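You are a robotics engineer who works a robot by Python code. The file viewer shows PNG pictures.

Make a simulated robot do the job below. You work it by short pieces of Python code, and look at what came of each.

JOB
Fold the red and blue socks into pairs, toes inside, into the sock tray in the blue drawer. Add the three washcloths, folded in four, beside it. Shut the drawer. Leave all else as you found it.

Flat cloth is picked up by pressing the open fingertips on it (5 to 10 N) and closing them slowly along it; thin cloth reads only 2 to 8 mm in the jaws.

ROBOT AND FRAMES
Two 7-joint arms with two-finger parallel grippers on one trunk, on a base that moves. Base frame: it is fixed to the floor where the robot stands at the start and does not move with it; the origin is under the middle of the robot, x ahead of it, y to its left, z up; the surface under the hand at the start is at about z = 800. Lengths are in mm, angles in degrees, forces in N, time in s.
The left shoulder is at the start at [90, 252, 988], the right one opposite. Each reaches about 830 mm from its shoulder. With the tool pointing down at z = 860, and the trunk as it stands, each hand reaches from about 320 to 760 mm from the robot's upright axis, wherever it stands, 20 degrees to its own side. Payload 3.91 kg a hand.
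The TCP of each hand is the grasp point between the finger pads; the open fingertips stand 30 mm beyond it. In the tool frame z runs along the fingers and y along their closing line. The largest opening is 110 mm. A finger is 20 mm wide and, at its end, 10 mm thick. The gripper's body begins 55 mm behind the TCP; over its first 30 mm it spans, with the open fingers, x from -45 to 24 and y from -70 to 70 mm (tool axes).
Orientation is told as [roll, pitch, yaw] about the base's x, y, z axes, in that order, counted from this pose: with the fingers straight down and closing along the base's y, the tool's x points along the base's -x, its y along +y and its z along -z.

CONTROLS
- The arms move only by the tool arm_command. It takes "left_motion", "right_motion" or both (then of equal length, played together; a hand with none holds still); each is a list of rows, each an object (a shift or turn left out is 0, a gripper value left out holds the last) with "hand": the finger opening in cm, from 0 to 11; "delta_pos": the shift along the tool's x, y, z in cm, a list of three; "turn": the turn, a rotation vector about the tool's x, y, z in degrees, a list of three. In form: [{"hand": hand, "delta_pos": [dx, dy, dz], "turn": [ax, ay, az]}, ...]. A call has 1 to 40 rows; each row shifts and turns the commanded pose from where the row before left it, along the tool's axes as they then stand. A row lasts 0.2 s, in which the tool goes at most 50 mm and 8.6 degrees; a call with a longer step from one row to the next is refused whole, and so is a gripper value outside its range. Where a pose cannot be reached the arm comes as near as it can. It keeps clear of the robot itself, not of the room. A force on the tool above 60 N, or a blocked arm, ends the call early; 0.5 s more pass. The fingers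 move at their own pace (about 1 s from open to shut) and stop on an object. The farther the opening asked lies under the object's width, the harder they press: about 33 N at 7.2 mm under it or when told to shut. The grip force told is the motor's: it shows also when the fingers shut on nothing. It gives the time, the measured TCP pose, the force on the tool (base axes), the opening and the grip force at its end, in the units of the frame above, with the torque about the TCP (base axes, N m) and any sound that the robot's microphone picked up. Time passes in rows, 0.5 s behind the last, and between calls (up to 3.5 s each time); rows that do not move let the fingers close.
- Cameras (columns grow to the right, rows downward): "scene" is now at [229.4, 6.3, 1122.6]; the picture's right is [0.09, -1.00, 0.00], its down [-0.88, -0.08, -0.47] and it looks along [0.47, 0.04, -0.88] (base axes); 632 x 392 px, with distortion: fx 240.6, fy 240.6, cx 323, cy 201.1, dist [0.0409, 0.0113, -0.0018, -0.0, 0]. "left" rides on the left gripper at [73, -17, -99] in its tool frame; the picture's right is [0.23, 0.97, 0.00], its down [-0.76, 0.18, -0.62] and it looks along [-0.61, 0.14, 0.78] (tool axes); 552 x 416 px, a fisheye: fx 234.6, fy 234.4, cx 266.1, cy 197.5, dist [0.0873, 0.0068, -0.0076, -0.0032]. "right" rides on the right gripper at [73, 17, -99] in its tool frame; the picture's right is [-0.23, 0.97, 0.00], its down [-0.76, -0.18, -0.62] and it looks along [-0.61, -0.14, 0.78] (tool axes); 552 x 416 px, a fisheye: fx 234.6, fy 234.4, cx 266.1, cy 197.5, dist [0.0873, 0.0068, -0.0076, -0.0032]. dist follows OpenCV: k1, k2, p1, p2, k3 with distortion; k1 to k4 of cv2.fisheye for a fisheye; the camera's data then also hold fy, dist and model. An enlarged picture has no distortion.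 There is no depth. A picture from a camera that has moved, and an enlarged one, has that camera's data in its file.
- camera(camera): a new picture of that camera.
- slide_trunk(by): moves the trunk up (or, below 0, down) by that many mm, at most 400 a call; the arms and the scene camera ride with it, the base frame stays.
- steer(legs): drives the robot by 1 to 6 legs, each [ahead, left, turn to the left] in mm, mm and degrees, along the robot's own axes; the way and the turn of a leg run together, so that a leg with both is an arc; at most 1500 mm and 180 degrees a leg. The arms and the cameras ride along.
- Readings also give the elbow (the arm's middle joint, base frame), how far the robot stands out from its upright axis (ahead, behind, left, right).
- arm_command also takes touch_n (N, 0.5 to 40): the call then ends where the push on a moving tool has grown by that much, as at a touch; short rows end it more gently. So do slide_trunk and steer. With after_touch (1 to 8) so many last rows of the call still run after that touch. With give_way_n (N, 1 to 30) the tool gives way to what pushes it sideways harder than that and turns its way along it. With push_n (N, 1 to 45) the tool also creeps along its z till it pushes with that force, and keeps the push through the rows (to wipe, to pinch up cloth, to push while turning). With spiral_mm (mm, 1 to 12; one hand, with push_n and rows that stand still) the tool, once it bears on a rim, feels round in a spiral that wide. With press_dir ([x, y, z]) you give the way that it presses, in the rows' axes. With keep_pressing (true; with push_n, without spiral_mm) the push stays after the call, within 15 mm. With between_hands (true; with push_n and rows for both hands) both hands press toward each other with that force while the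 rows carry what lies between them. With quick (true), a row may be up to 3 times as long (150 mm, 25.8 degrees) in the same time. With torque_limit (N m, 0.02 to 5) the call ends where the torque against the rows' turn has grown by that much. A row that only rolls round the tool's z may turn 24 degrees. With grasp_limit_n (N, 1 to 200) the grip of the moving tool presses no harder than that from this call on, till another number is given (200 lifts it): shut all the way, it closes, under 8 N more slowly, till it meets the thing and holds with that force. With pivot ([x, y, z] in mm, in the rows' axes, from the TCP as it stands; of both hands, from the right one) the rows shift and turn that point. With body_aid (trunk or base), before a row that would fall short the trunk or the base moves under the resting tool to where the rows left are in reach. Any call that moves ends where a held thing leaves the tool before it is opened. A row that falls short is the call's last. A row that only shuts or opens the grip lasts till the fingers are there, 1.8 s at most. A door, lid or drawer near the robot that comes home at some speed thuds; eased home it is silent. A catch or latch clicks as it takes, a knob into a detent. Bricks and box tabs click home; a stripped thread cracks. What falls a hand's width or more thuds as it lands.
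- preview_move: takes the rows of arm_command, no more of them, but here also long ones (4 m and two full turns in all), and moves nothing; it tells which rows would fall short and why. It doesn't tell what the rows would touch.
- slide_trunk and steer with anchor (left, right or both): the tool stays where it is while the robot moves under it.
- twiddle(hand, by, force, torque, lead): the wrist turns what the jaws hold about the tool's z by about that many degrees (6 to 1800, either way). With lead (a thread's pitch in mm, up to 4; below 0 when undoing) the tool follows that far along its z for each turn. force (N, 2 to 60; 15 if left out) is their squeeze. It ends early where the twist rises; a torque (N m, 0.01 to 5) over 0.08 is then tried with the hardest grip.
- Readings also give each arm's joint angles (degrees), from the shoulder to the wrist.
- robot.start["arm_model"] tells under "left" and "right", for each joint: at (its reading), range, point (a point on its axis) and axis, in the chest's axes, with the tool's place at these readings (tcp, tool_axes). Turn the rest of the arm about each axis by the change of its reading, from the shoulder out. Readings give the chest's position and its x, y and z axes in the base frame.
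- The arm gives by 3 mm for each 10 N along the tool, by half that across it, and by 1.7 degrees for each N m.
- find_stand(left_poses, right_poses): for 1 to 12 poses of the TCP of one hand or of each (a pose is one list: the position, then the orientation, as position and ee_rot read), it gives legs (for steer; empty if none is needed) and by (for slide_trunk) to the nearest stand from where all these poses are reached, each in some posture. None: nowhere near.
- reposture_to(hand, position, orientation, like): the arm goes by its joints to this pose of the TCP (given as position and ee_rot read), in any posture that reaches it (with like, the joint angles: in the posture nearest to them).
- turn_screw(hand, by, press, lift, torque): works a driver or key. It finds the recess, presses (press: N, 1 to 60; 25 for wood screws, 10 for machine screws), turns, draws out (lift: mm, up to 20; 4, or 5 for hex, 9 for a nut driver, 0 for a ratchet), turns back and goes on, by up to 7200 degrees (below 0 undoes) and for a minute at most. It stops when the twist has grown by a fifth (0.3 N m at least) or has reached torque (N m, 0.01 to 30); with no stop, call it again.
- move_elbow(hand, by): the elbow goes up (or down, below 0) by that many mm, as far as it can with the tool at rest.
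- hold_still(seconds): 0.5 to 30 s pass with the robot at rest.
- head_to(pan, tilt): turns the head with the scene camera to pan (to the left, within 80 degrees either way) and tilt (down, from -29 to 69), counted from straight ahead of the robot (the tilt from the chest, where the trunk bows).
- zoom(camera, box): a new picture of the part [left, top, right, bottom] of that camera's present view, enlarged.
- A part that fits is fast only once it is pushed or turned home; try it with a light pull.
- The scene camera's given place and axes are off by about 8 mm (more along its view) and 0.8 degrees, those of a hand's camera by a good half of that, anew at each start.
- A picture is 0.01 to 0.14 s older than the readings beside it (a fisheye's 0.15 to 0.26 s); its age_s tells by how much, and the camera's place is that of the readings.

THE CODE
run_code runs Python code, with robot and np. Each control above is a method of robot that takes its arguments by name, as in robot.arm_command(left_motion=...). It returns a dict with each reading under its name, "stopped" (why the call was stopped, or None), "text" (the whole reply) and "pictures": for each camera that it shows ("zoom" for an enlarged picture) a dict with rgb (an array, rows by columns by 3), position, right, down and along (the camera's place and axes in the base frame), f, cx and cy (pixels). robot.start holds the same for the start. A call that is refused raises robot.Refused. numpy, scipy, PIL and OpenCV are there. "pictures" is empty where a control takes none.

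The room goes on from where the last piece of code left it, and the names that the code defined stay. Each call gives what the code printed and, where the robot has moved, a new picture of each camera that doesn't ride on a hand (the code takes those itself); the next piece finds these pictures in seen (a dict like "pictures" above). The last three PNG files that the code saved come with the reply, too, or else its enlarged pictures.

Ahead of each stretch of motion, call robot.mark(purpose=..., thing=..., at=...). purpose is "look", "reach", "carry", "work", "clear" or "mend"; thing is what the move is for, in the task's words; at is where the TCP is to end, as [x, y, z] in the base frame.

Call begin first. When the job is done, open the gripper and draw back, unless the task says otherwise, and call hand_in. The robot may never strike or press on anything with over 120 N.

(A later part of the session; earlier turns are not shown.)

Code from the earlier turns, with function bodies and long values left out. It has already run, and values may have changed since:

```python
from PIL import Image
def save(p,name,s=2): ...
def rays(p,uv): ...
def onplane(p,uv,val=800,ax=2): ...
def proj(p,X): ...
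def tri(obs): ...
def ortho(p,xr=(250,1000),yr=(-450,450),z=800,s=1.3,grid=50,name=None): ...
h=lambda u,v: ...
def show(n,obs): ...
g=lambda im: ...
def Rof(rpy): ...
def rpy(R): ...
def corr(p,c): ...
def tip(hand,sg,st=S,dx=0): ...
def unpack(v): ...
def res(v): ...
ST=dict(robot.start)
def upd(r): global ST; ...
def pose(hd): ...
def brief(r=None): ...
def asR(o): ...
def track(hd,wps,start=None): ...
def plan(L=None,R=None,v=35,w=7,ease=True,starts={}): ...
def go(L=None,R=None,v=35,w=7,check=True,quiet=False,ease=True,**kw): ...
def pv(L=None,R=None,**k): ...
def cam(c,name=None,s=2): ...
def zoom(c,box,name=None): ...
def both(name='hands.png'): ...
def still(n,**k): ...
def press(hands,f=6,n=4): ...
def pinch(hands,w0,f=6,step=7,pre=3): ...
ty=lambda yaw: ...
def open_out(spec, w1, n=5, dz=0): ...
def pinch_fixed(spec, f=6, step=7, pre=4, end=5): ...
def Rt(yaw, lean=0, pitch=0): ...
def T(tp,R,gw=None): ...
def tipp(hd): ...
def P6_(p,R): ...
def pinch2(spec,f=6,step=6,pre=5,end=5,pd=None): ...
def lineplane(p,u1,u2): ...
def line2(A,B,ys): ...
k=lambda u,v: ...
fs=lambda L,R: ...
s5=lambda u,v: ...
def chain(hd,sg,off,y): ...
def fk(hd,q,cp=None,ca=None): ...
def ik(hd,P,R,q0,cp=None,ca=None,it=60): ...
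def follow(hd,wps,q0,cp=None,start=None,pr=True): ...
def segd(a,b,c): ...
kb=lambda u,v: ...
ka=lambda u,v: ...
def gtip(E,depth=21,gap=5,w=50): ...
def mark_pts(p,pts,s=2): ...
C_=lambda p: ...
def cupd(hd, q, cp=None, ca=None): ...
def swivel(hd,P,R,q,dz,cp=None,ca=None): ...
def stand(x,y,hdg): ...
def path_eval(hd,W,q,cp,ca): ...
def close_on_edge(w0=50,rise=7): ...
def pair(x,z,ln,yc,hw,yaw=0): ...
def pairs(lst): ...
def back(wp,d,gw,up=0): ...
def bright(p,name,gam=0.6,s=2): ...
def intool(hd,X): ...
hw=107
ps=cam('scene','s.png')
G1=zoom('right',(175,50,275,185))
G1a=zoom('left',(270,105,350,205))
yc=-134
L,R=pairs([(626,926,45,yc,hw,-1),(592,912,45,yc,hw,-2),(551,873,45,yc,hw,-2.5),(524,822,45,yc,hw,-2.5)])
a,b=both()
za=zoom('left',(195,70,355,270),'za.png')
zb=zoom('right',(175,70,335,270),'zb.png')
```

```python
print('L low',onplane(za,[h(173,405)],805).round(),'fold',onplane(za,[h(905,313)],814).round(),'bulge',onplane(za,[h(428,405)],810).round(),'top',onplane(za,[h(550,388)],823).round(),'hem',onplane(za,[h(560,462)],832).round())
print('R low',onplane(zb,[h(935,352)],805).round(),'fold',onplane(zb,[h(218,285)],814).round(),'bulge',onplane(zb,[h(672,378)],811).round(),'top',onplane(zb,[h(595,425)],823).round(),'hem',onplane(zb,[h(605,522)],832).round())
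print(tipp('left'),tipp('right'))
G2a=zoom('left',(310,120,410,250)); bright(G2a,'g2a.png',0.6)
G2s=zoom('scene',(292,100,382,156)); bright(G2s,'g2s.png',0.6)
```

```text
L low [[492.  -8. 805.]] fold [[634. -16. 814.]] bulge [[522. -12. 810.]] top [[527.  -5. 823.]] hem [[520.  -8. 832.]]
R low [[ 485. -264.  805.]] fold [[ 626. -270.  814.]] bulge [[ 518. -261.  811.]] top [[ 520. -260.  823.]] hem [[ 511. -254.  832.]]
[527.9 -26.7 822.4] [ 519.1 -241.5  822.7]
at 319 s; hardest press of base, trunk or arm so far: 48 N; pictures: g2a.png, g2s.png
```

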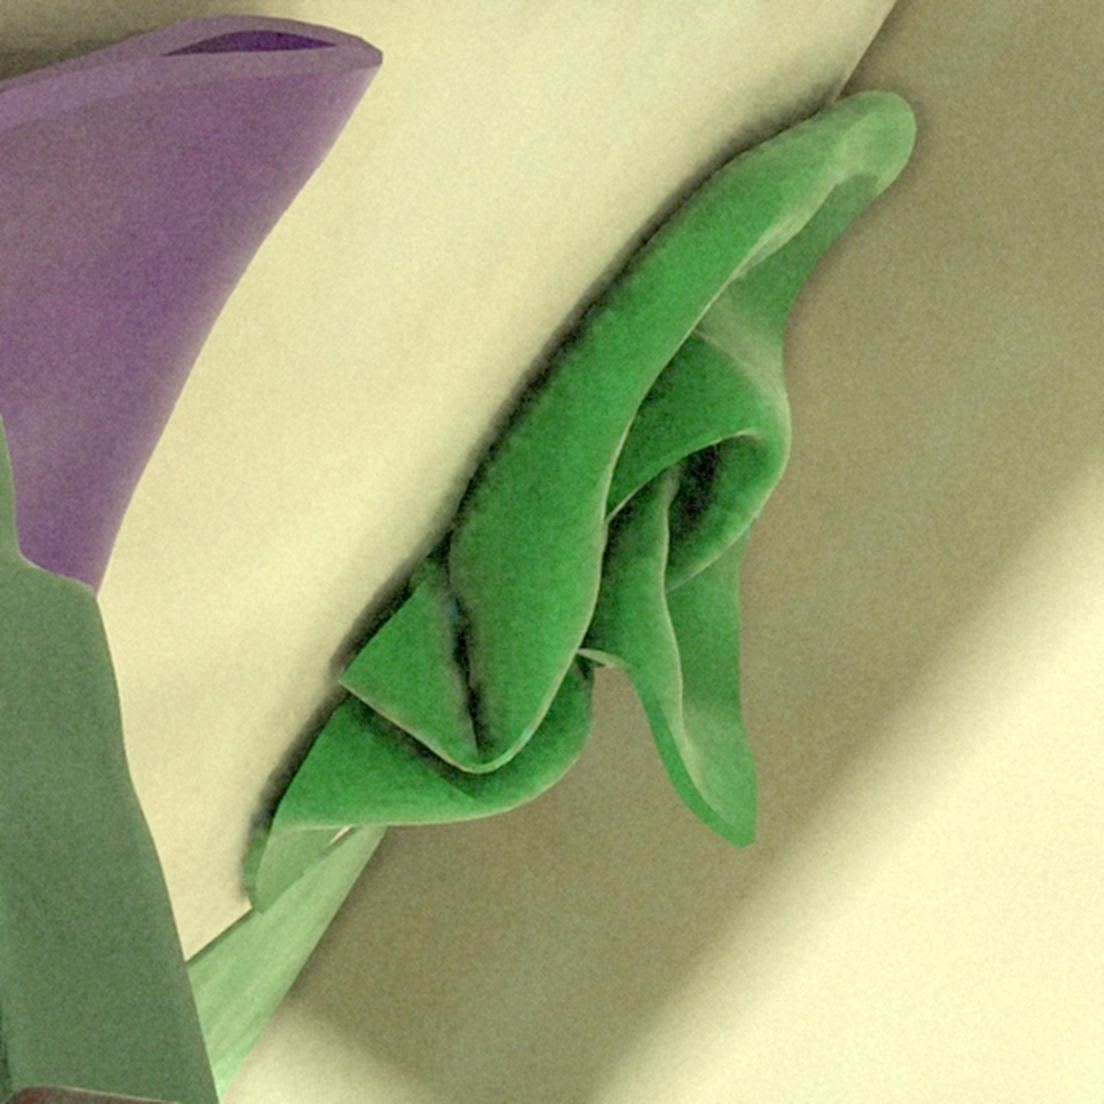

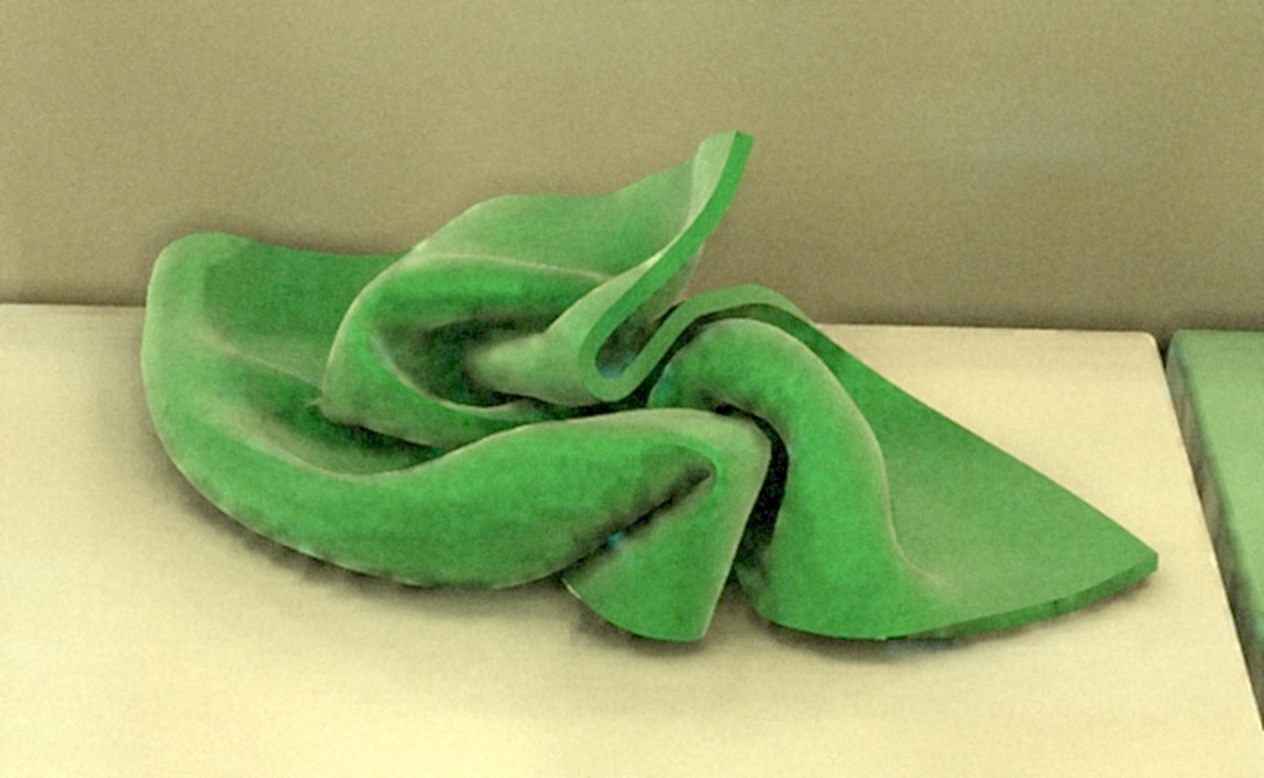

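```python
def release_pair():
    m={}
    for hd in('left','right'):
        p,Rm=pose(hd); up=Rm.T@np.array([0,0,1.]); bk=Rm.T@np.array([-1.,0,0])
        m[hd+'_motion']=[{'delta_pos':(-0.2*up+0.8*bk).tolist()},{'delta_pos':(-0.15*up+0.8*bk).tolist()},{'hand':1.6,'delta_pos':(0.2*up-0.1*bk).tolist()},{'hand':1.6,'delta_pos':(0.2*up-0.1*bk).tolist()},{'hand':1.6},
          {'delta_pos':(0.7*bk+0.3*up).tolist()},{'delta_pos':(1.0*bk+0.6*up).tolist()},{'delta_pos':(1.2*bk+1.2*up).tolist()},{'delta_pos':(1.0*bk+1.8*up).tolist()}]
    return upd(robot.arm_command(**m))
robot.mark(purpose='clear',thing='purple washcloth',at=[454,-26,884])
release_pair(); brief()
a,b=both()
ps=cam('scene')
o1=ortho(a,(430,680),(-140,60),808,2.2,20,'o1.png'); o2=ortho(b,(430,680),(-330,-130),808,2.2,20,'o2.png');o3=ortho(ps,(430,680),(-290,20),808,2.2,20,'o3.png')
Image.fromarray(np.hstack([np.array(Image.open(f'o{i}.png')) for i in(1,2,3)])).save('o.png'); both();
```

```text
t 321.3 stopped: None base [-114.0, -134.2, -0.2] chest [-37.5, -132.6, 998.6]
  left [454.1, -25.8, 883.0] [44.9, -0.2, -92.5] F [-0.3, -0.4, -0.6] w 15.4 gf 0.1 elb [269.0, 285.0, 1006.0] q [130, 35, -88, 121, 50, -86, -6]
  right [444.6, -240.2, 883.7] [-45.0, 0.1, 87.5] F [-0.2, 0.6, -0.8] w 16.3 gf 0.1 elb [274.0, -538.0, 979.1] q [124, 32, -82, 121, 47, -96, -4]
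  >> left joints allow a turn about the tool's z of: [190.0, -220.0]
  >> right joints allow a turn about the tool's z of: [200.0, -190.0]
  >> hardest press of base, trunk or arm so far: 48 N
  >> stops so far: 1
at 321 s; hardest press of base, trunk or arm so far: 48 N; pictures: scene, o3.png, o.png, hands.png
```

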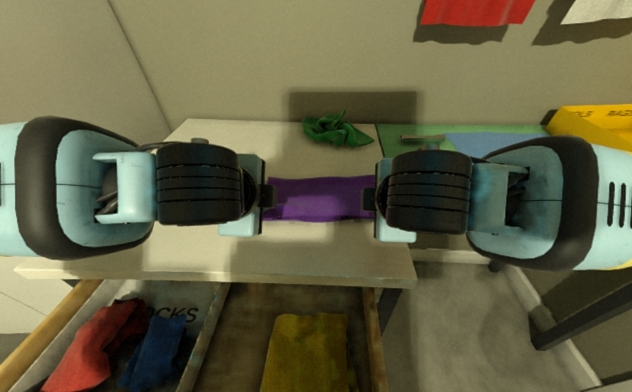

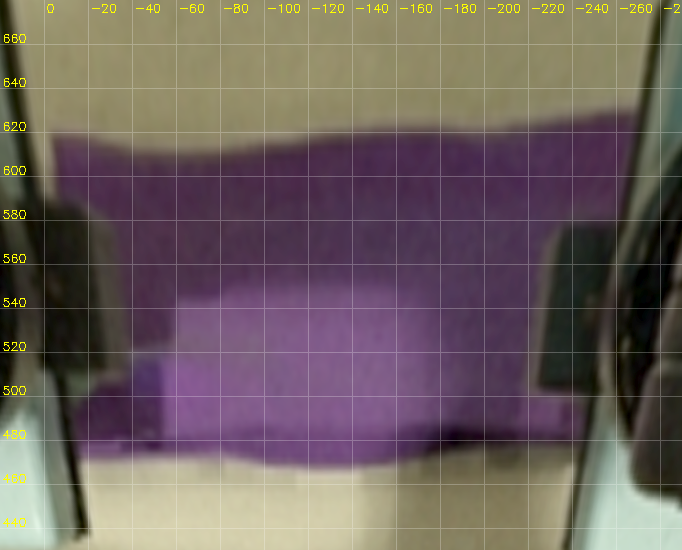

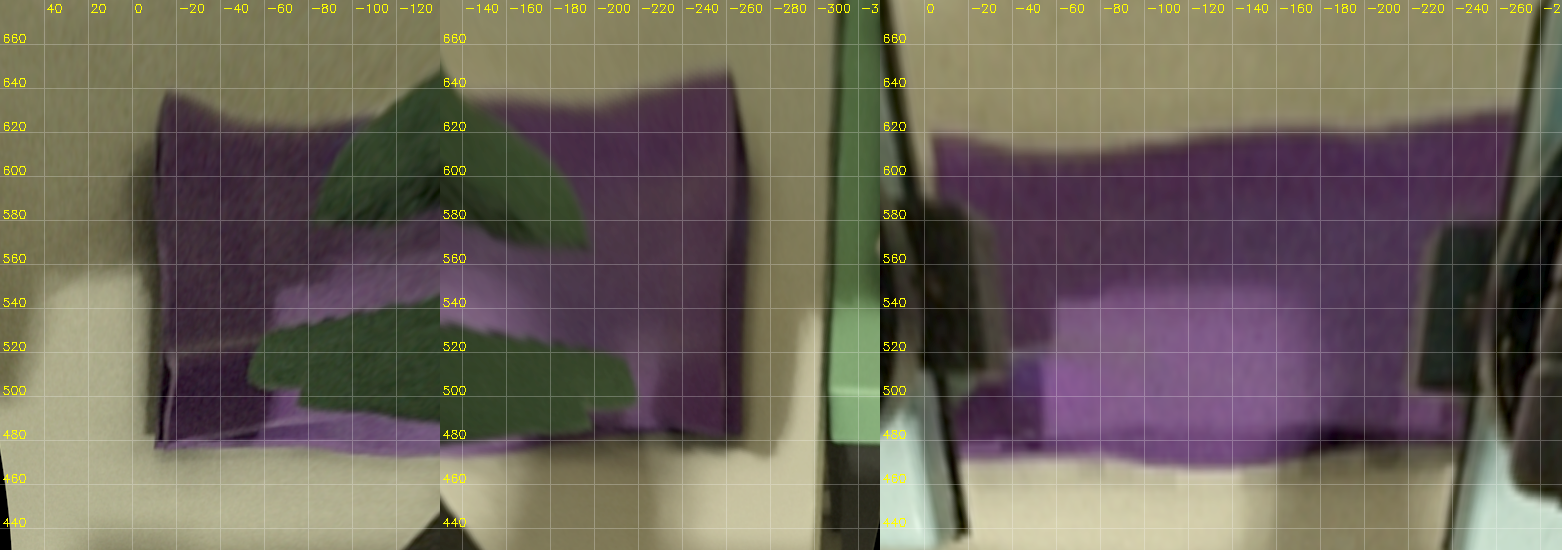

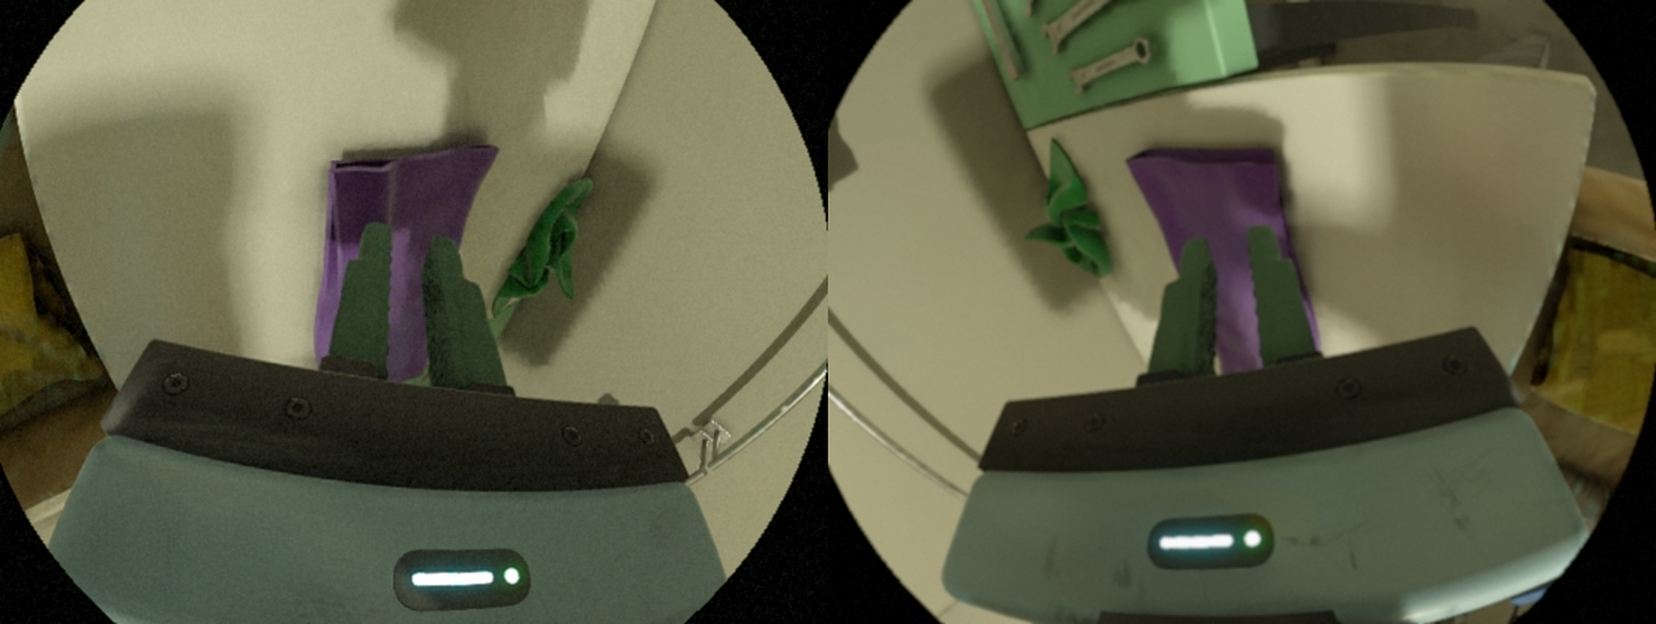

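```python
robot.mark(purpose='reach',thing='purple washcloth',at=[548,-137,838])
R=[T([510,-205,880],Rt(50,22),50),T([548,-137,850],Rt(1),86)]
L=[T([470,70,890],Rt(-90,-50),16),T([470,170,930],Rt(-90,-55),30)]
go(L,R)
b=cam('right','r.png'); ortho(b,(430,680),(-300,20),808,2.2,20,'o1.png'); z=zoom('scene',(240,150,400,240)); bright(z,'z.png',0.6)
```

```text
t 324.8 stopped: None base [-114.0, -134.2, -0.2] chest [-37.9, -132.9, 1000.5]
  left [446.1, 170.5, 947.9] [54.7, -0.2, -90.0] F [-0.6, -0.5, -0.3] w 30.6 gf 0.1 elb [118.9, 422.0, 1007.0] q [132, 70, -83, 130, 51, -72, -24]
  right [547.6, -137.0, 879.5] [0.3, 0.2, 1.1] F [0.4, 0.5, -0.2] w 86.2 gf 0.0 elb [304.1, -319.0, 1019.9] q [131, -6, -79, 36, 84, -100, 41]
  >> left joints allow a turn about the tool's z of: [150.0, -200.0]
  >> right joints allow a turn about the tool's z of: [130.0, -210.0]
  >> hardest press of base, trunk or arm so far: 48 N
  >> stops so far: 1
at 325 s; hardest press of base, trunk or arm so far: 48 N; pictures: scene, r.png, o1.png, z.png
```

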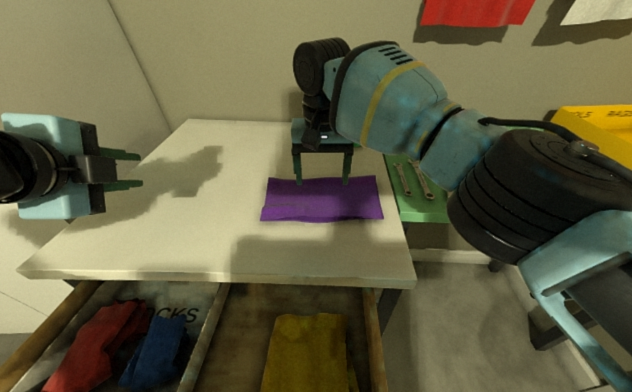

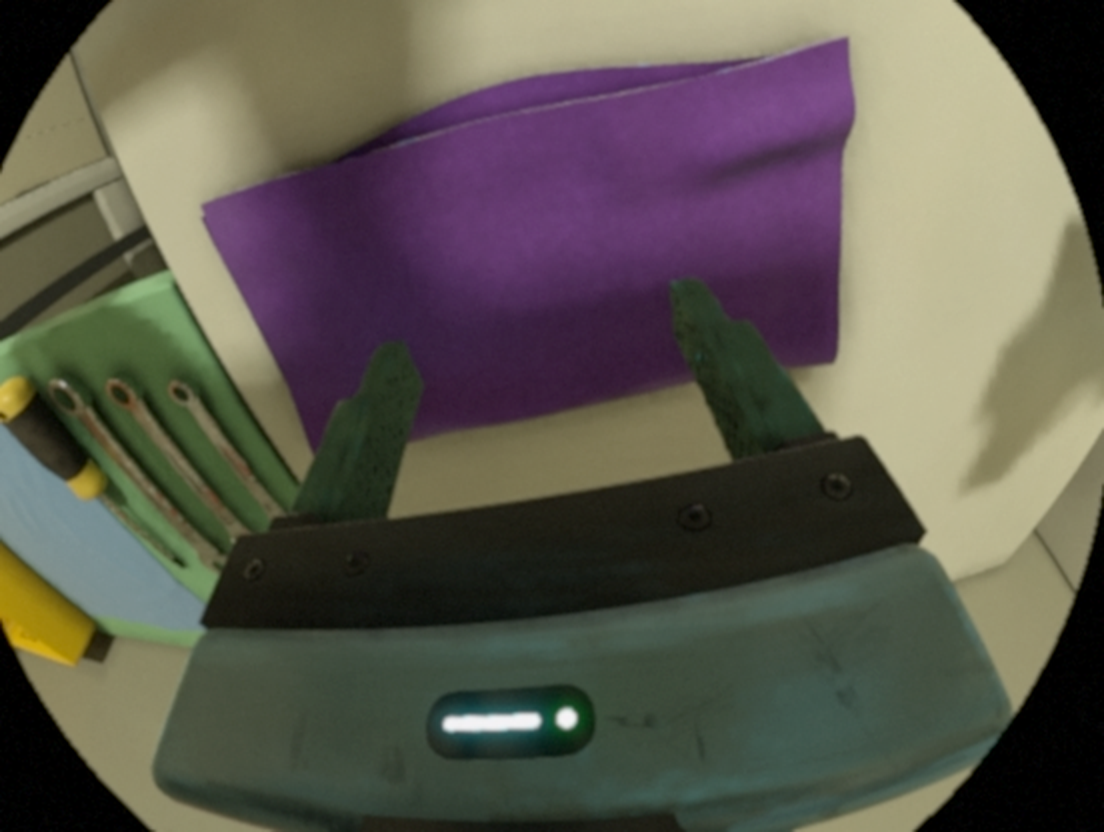

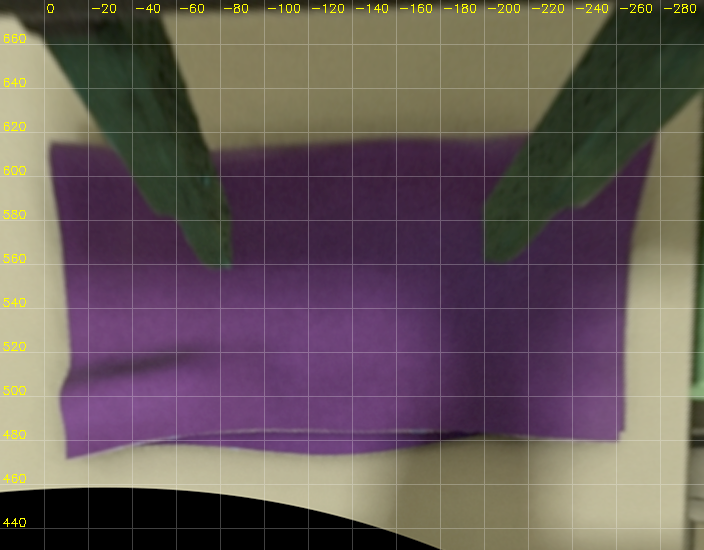

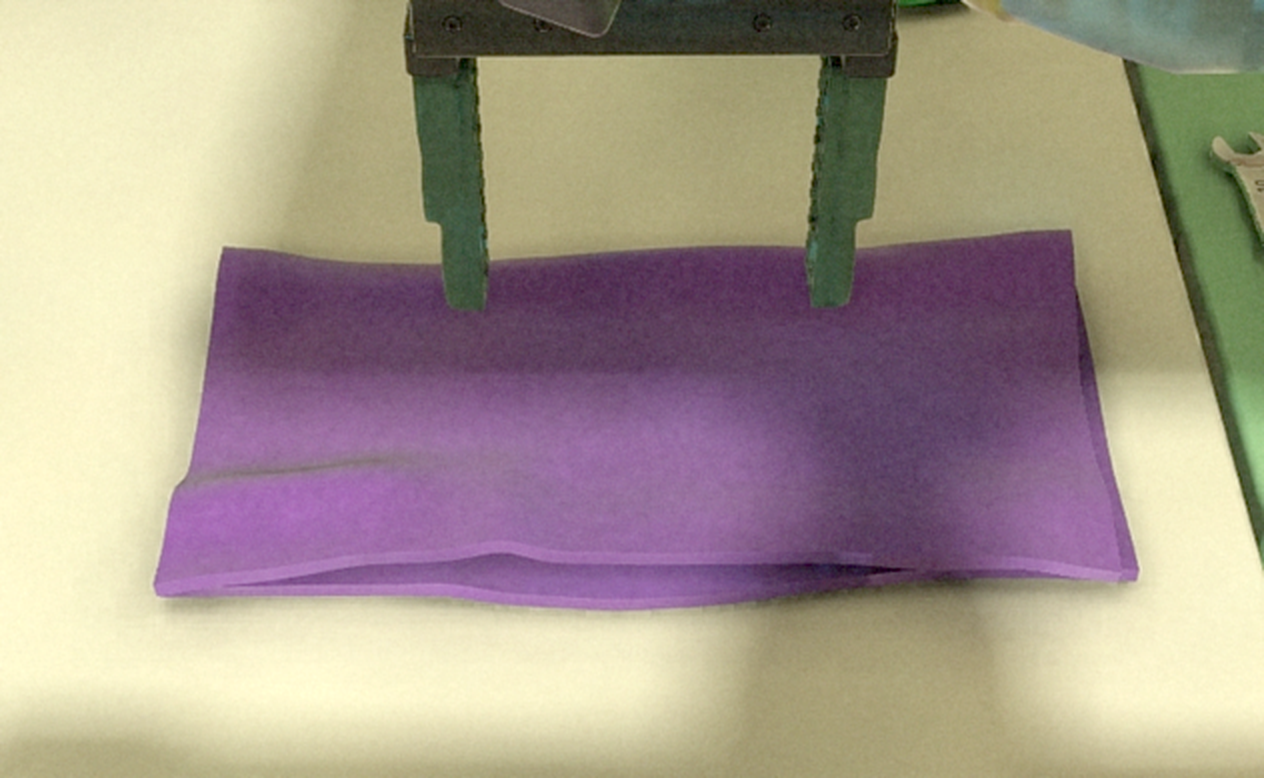

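```python
go(R=[T([546,-137.5,812],Rt(1),86)],v=15,quiet=True)
r=pinch2({'right':0},f=7,step=6,pre=5); brief()
b=cam('right','r.png')
robot.mark(purpose='work',thing='purple washcloth',at=[535,-130,940])
if ST['right_grip_width']>8:
    go(R=[T([543,-137,860],Rt(1),None),T([525,-128,912],Rt(0),None)],v=[15,20])
b=cam('right','r2.png'); z=zoom('scene',(240,100,400,240)); bright(z,'z.png',0.6)
```

```text
t 333.1 stopped: None base [-114.0, -134.2, -0.2] chest [-38.4, -132.6, 1000.5]
  left [445.7, 170.5, 948.0] [54.7, -0.2, -90.0] F [-0.6, -0.4, -0.4] w 30.6 gf 0.0 elb [118.9, 422.0, 1007.0] q [132, 70, -83, 130, 51, -72, -24]
  right [546.1, -136.4, 838.1] [0.1, -0.5, 1.2] F [0.5, 1.5, 7.1] w 13.0 gf 30.9 elb [307.1, -331.0, 993.9] q [126, -4, -79, 41, 81, -97, 44]
  >> left_mean force: [-0.56, -0.53, -0.31]
  >> right_mean force: [0.32, 0.52, 6.52]
  >> right joints allow a turn about the tool's z of: [130.0, -210.0]
  >> hardest press of base, trunk or arm so far: 48 N
  >> stops so far: 1
t 335.3 stopped: None base [-114.0, -134.2, -0.2] chest [-37.9, -132.7, 1000.5]
  left [446.2, 170.4, 947.7] [54.7, -0.2, -90.0] F [-0.4, -0.4, -0.4] w 30.6 gf 0.1 elb [118.9, 422.0, 1007.0] q [132, 70, -83, 130, 51, -72, -24]
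  right [526.3, -127.6, 938.3] [-0.3, 0.5, -0.2] F [0.3, 0.5, -0.9] w 12.5 gf 30.6 elb [299.9, -316.8, 1046.0] q [135, -7, -73, 39, 83, -107, 46]
  >> right joints allow a turn about the tool's z of: [120.0, -210.0]
  >> hardest press of base, trunk or arm so far: 48 N
  >> stops so far: 1
at 336 s; hardest press of base, trunk or arm so far: 48 N; pictures: scene, r.png, r2.png, z.png
```

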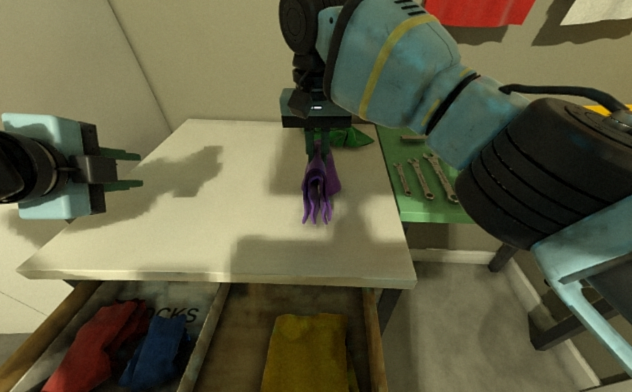

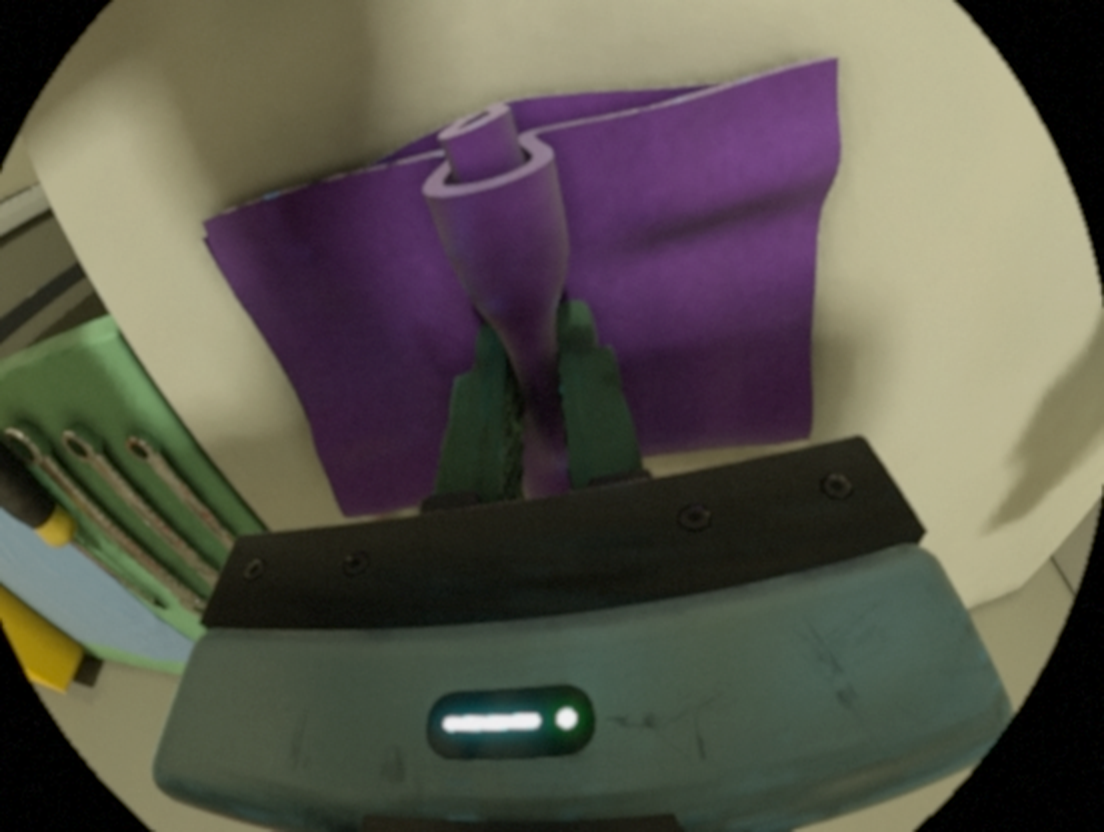

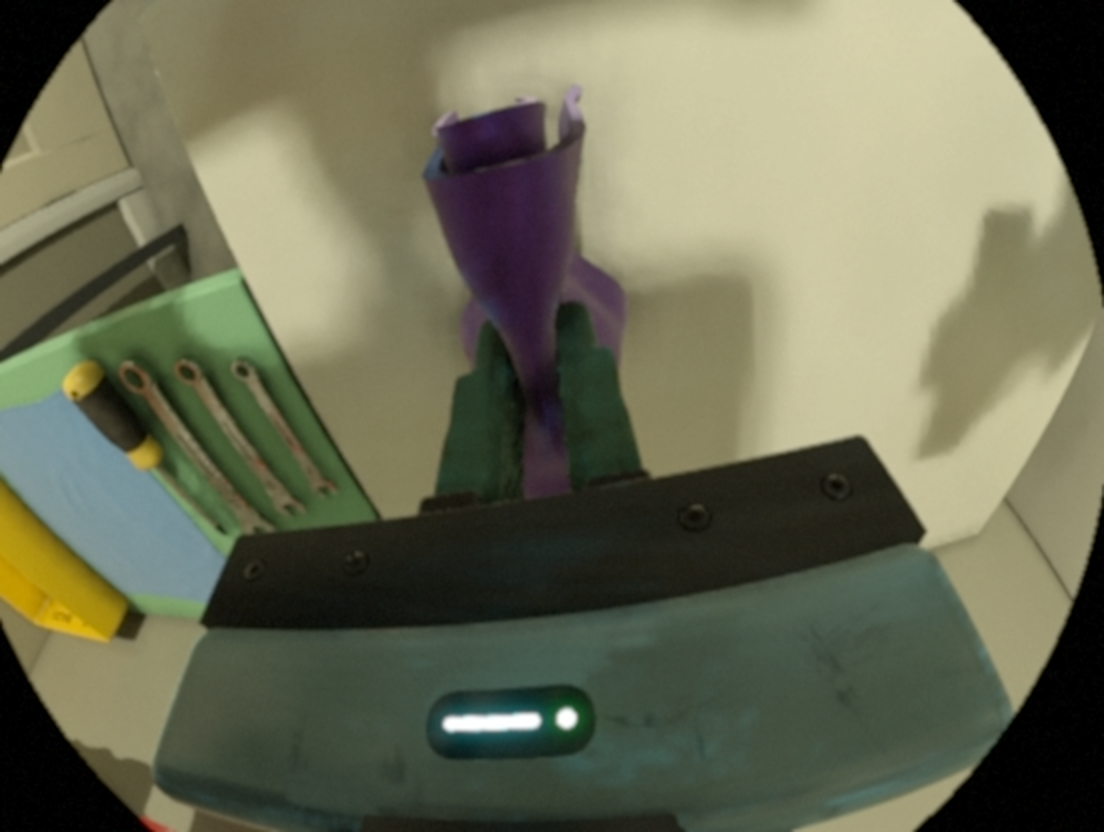

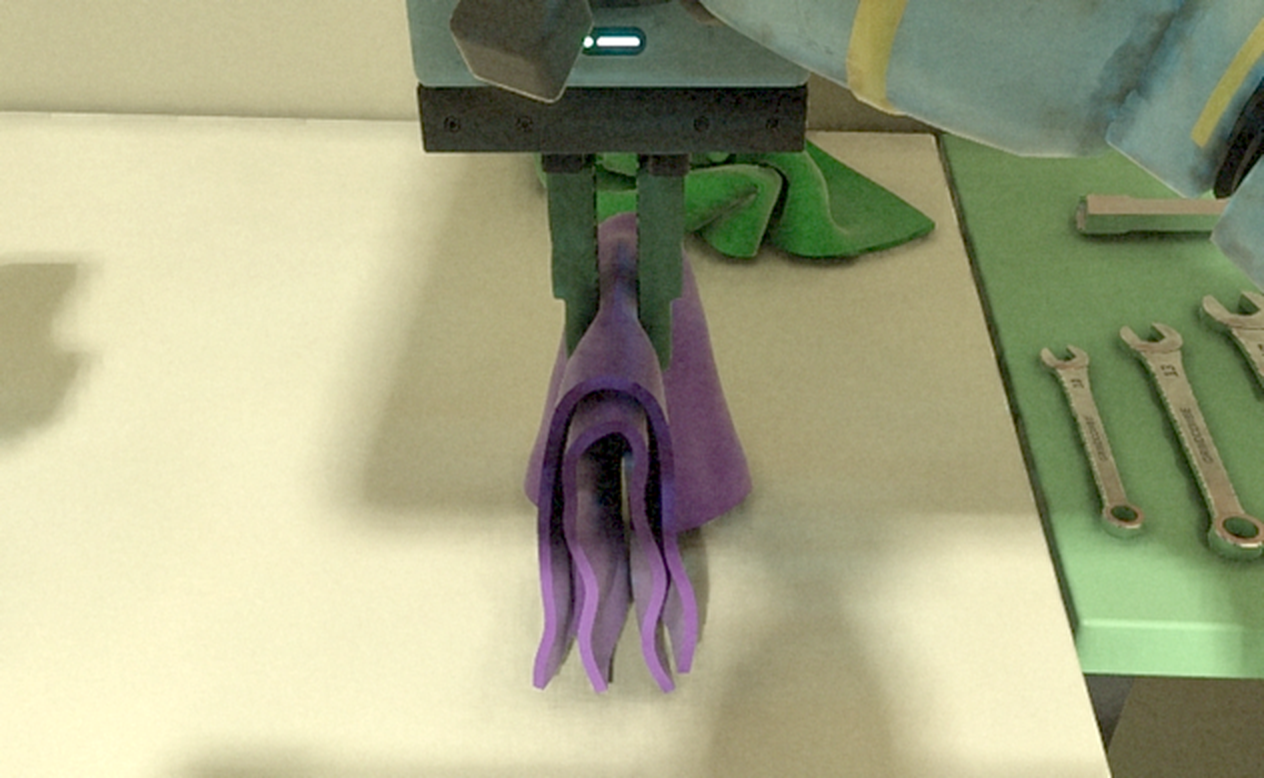

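```python
path=[T([400,-55,915],Rt(-2),None),T([268,18,885],Rt(-2,-7),None),T([265,24,805],Rt(-2,-14),None),T([265,22,768],Rt(-2,-22),None),T([266,-7,748],Rt(-2,-30),None),T([267,-35,728],Rt(-2,-37),None),T([268,-58,710],Rt(-2,-42),None)]
pv(R=path)
robot.mark(purpose='carry',thing='purple washcloth',at=[268,-78,732])
r=go(R=path[:3],v=[28,28,20])
b=cam('right'); bright(b,'r.png',0.65); ps=cam('scene','s.png')
```

```text
17 rows: every row is in reach
t 340.1 stopped: None base [-114.0, -134.2, -0.2] chest [-37.7, -132.5, 998.7]
  left [446.3, 170.3, 947.9] [54.7, -0.2, -90.0] F [-0.6, -0.4, -0.2] w 30.6 gf 0.0 elb [119.1, 422.1, 1006.1] q [133, 70, -82, 130, 52, -72, -24]
  right [265.1, 15.2, 833.7] [14.2, 0.0, -1.8] F [0.5, 0.4, -0.5] w 9.2 gf 33.3 elb [307.9, -334.0, 977.0] q [124, -4, -83, 100, 85, -84, 106]
  >> right joints allow a turn about the tool's z of: [70.0, -270.0]
  >> hardest press of base, trunk or arm so far: 48 N
  >> stops so far: 1
at 341 s; hardest press of base, trunk or arm so far: 48 N; pictures: scene, r.png, s.png
```

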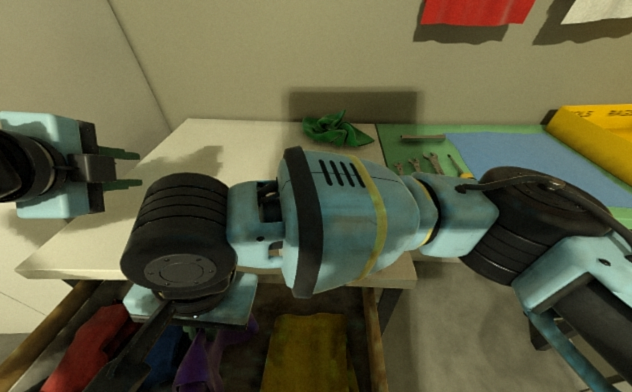

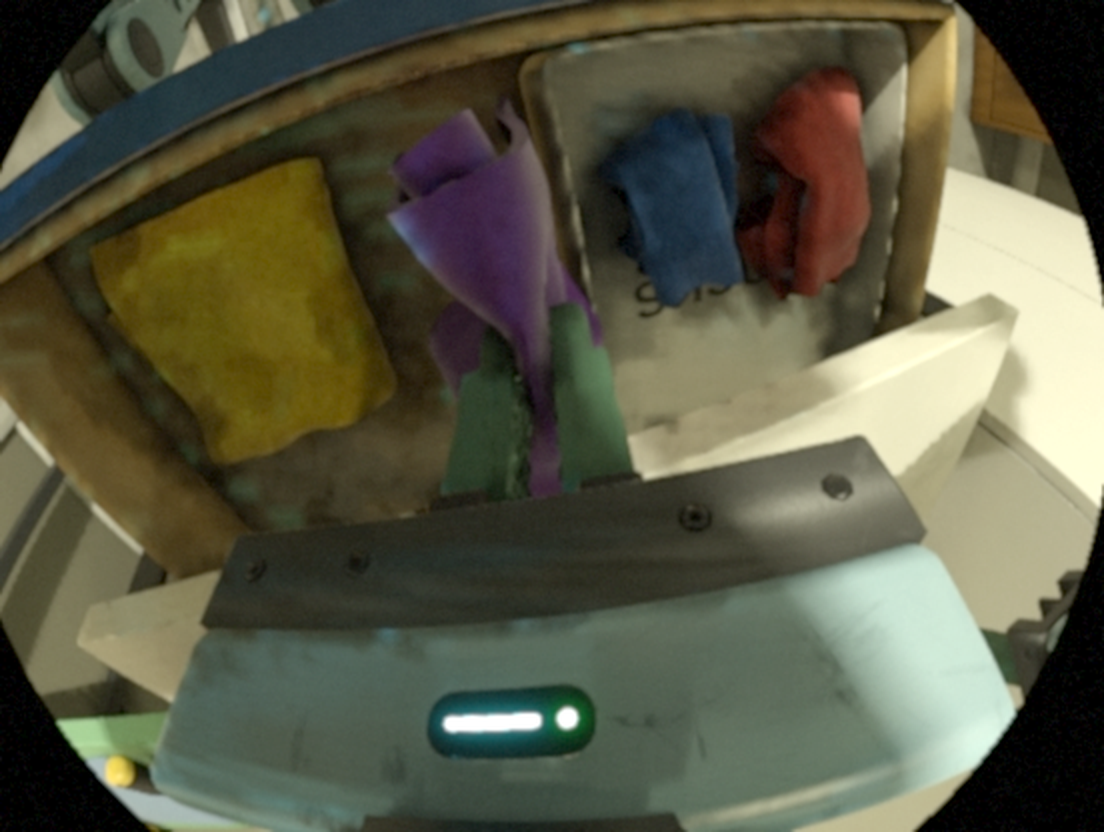

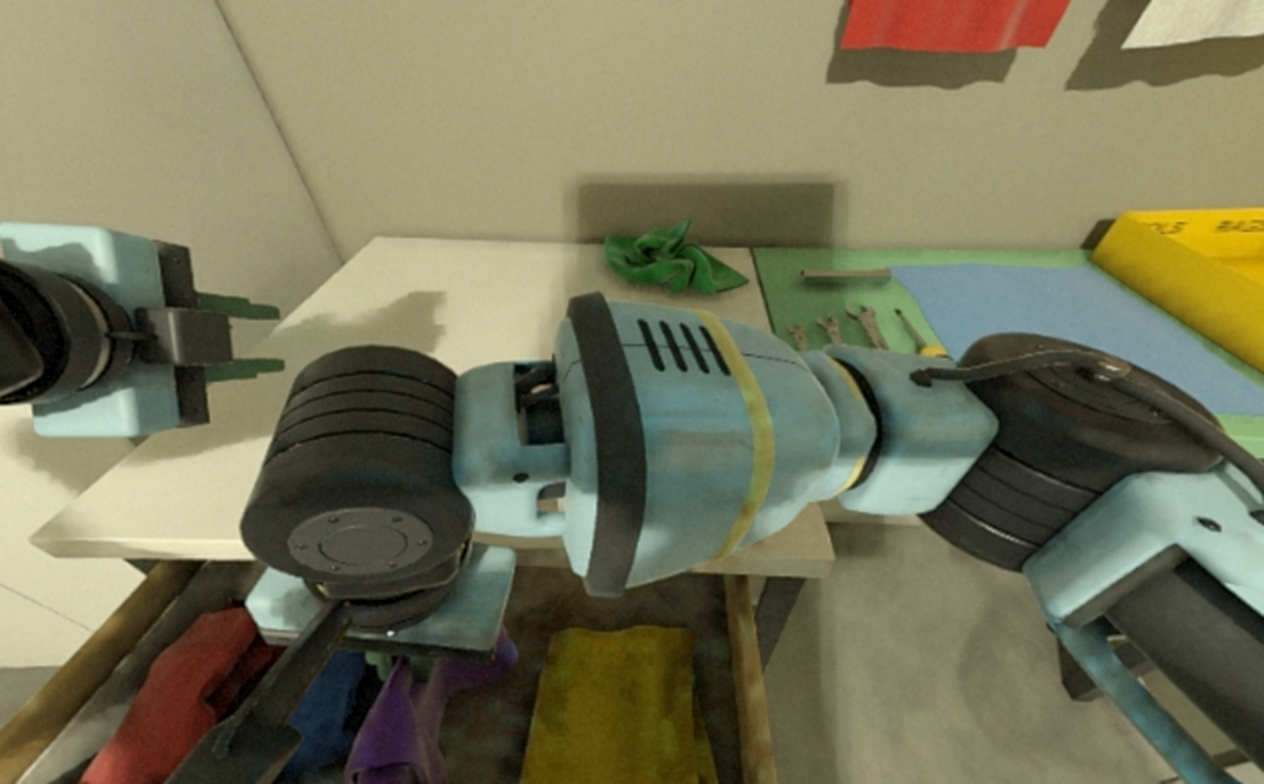

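```python
z0=zoom('right',(175,35,335,215)); bright(z0,'z0.png',0.6)
r=go(R=path[3:],v=[18,14,14,12])
b=cam('right'); bright(b,'r.png',0.6); z=zoom('scene',(170,290,390,392)); bright(z,'z.png',0.6)
```

```text
t 343.9 stopped: None base [-114.0, -134.2, -0.2] chest [-38.3, -132.8, 1001.2]
  left [446.2, 170.4, 947.8] [54.7, -0.2, -90.0] F [-0.6, -0.5, 0.0] w 30.6 gf 0.0 elb [119.2, 421.9, 1006.8] q [132, 70, -83, 130, 51, -72, -24]
  right [266.8, -77.4, 733.1] [41.9, -0.1, -2.1] F [0.2, 0.8, 0.7] w 9.2 gf 33.1 elb [259.0, -511.9, 862.1] q [102, 28, -87, 124, 61, -53, 98]
  >> right joints allow a turn about the tool's z of: [120.0, -360.0]
  >> hardest press of base, trunk or arm so far: 48 N
  >> stops so far: 1
at 344 s; hardest press of base, trunk or arm so far: 48 N; pictures: scene, z0.png, r.png, z.png
```

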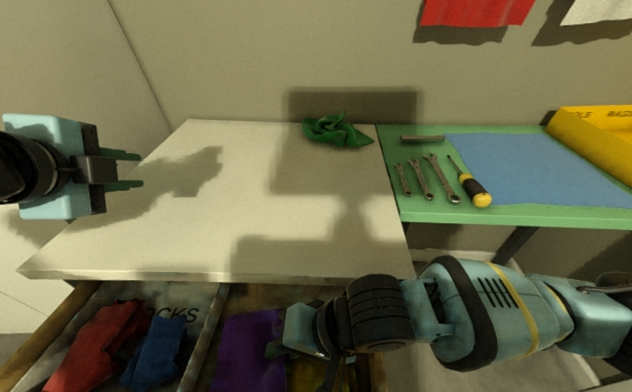

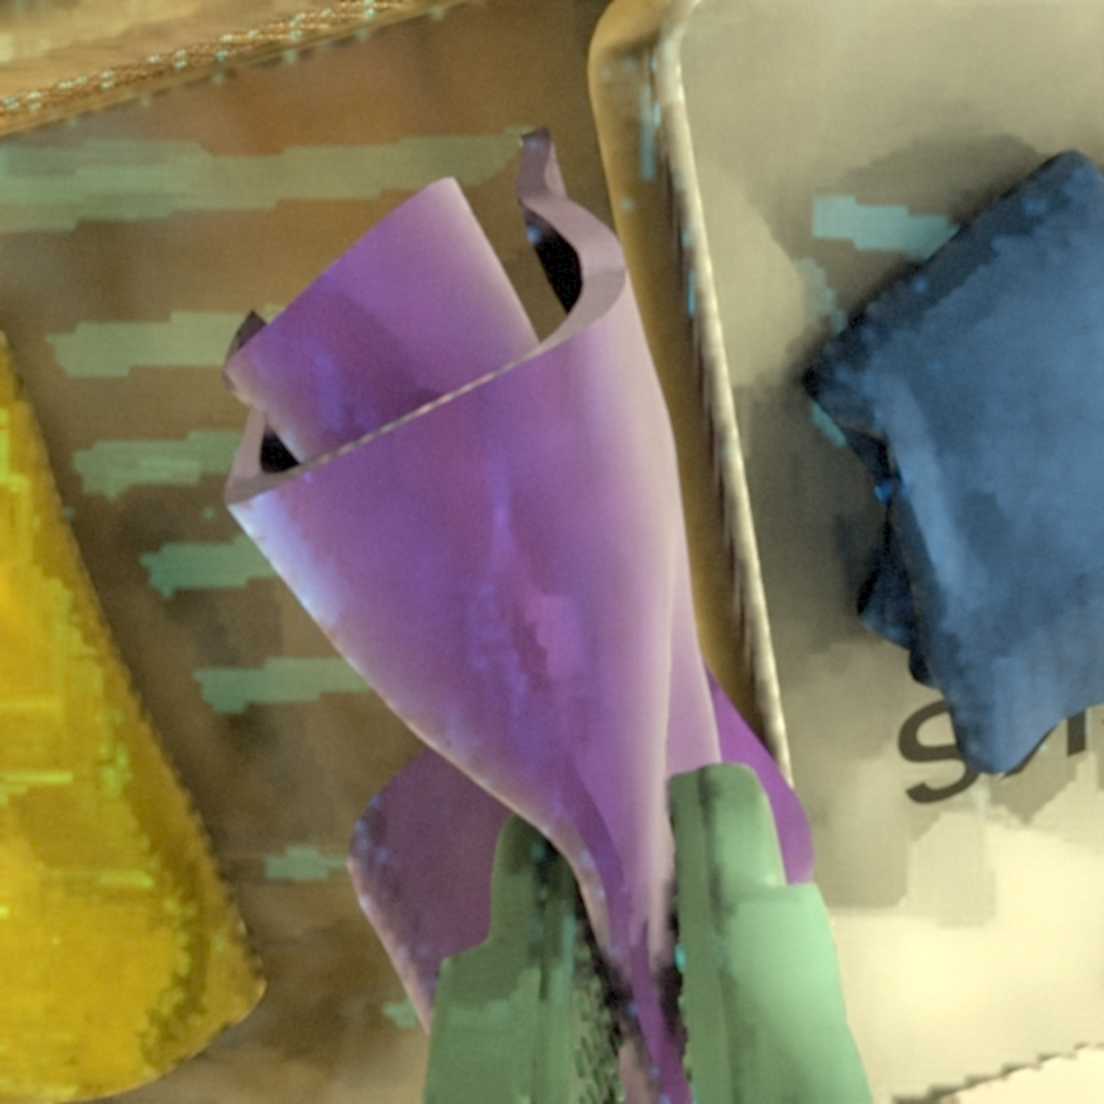

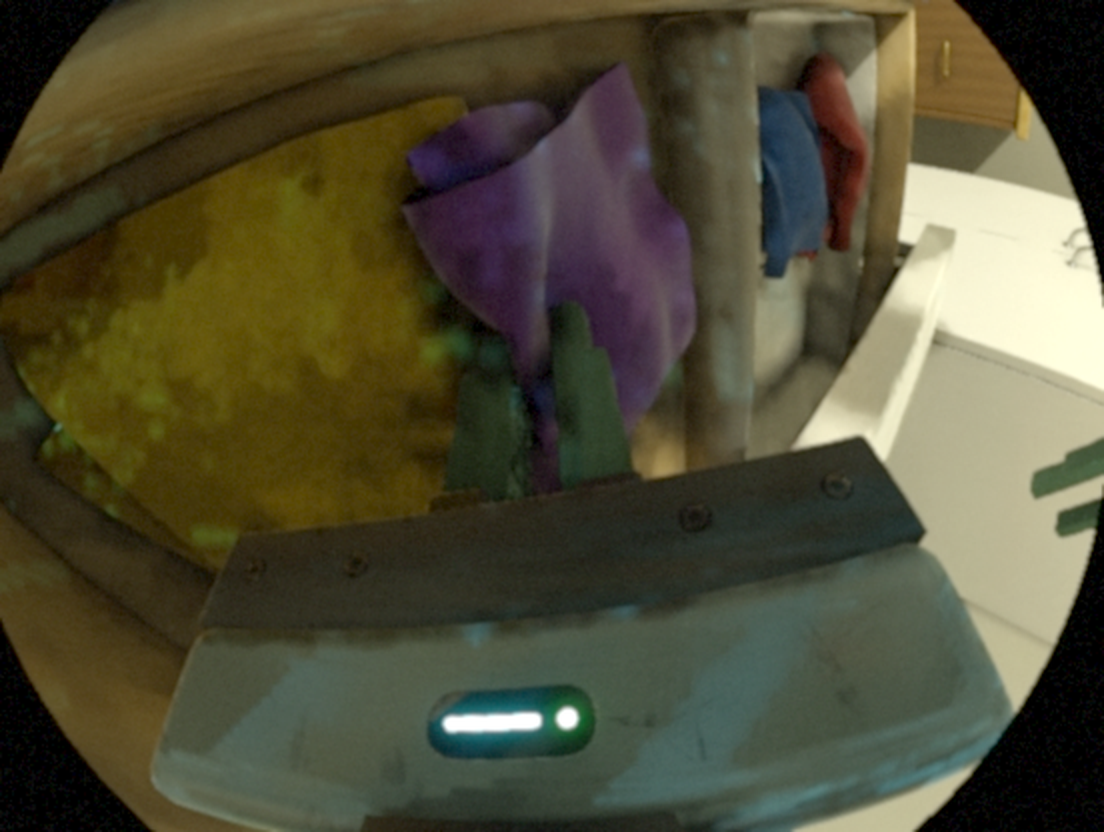

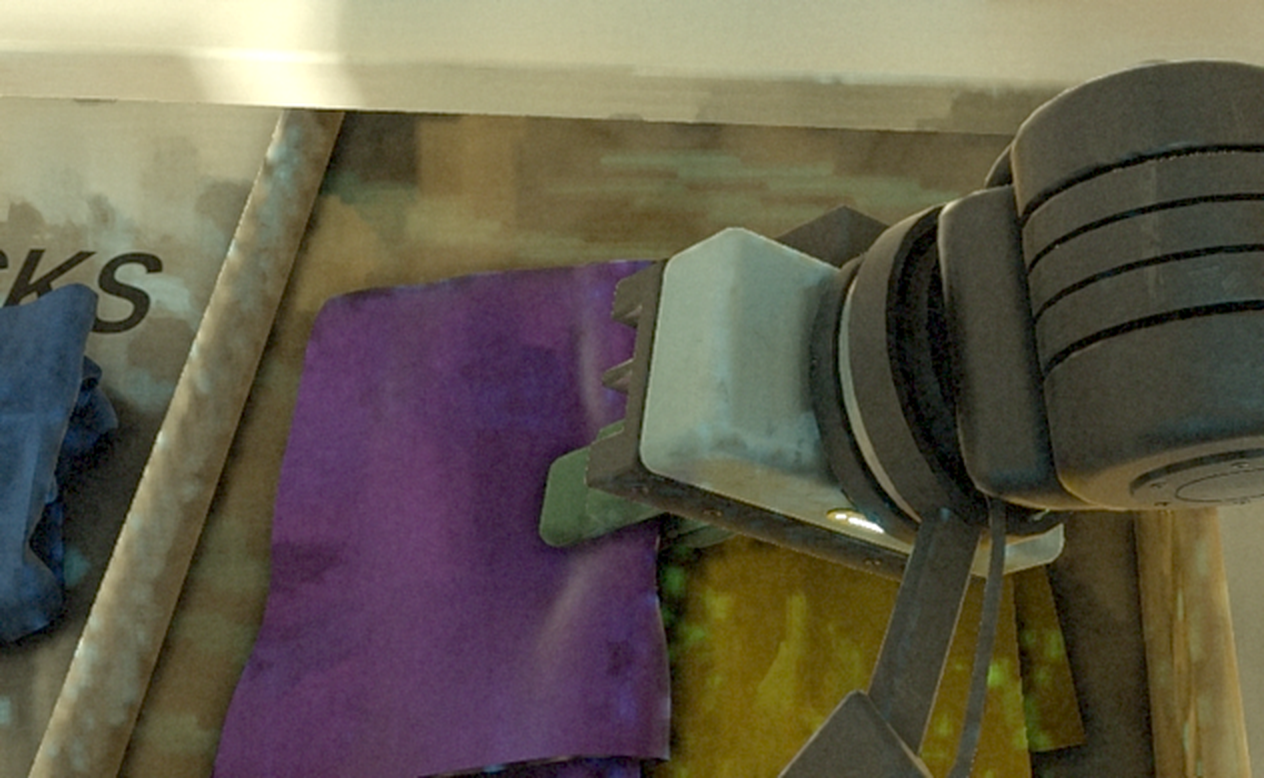

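```python
z0=zoom('right',(185,15,365,195)); bright(z0,'z0.png',0.6)
ortho(b,(160,400),(-160,100),690,2.5,20,'o1.png');
a=cam('left'); bright(a,'l.png',0.6)
```

```text
at 344 s; hardest press of base, trunk or arm so far: 48 N; pictures: z0.png, o1.png, l.png
```

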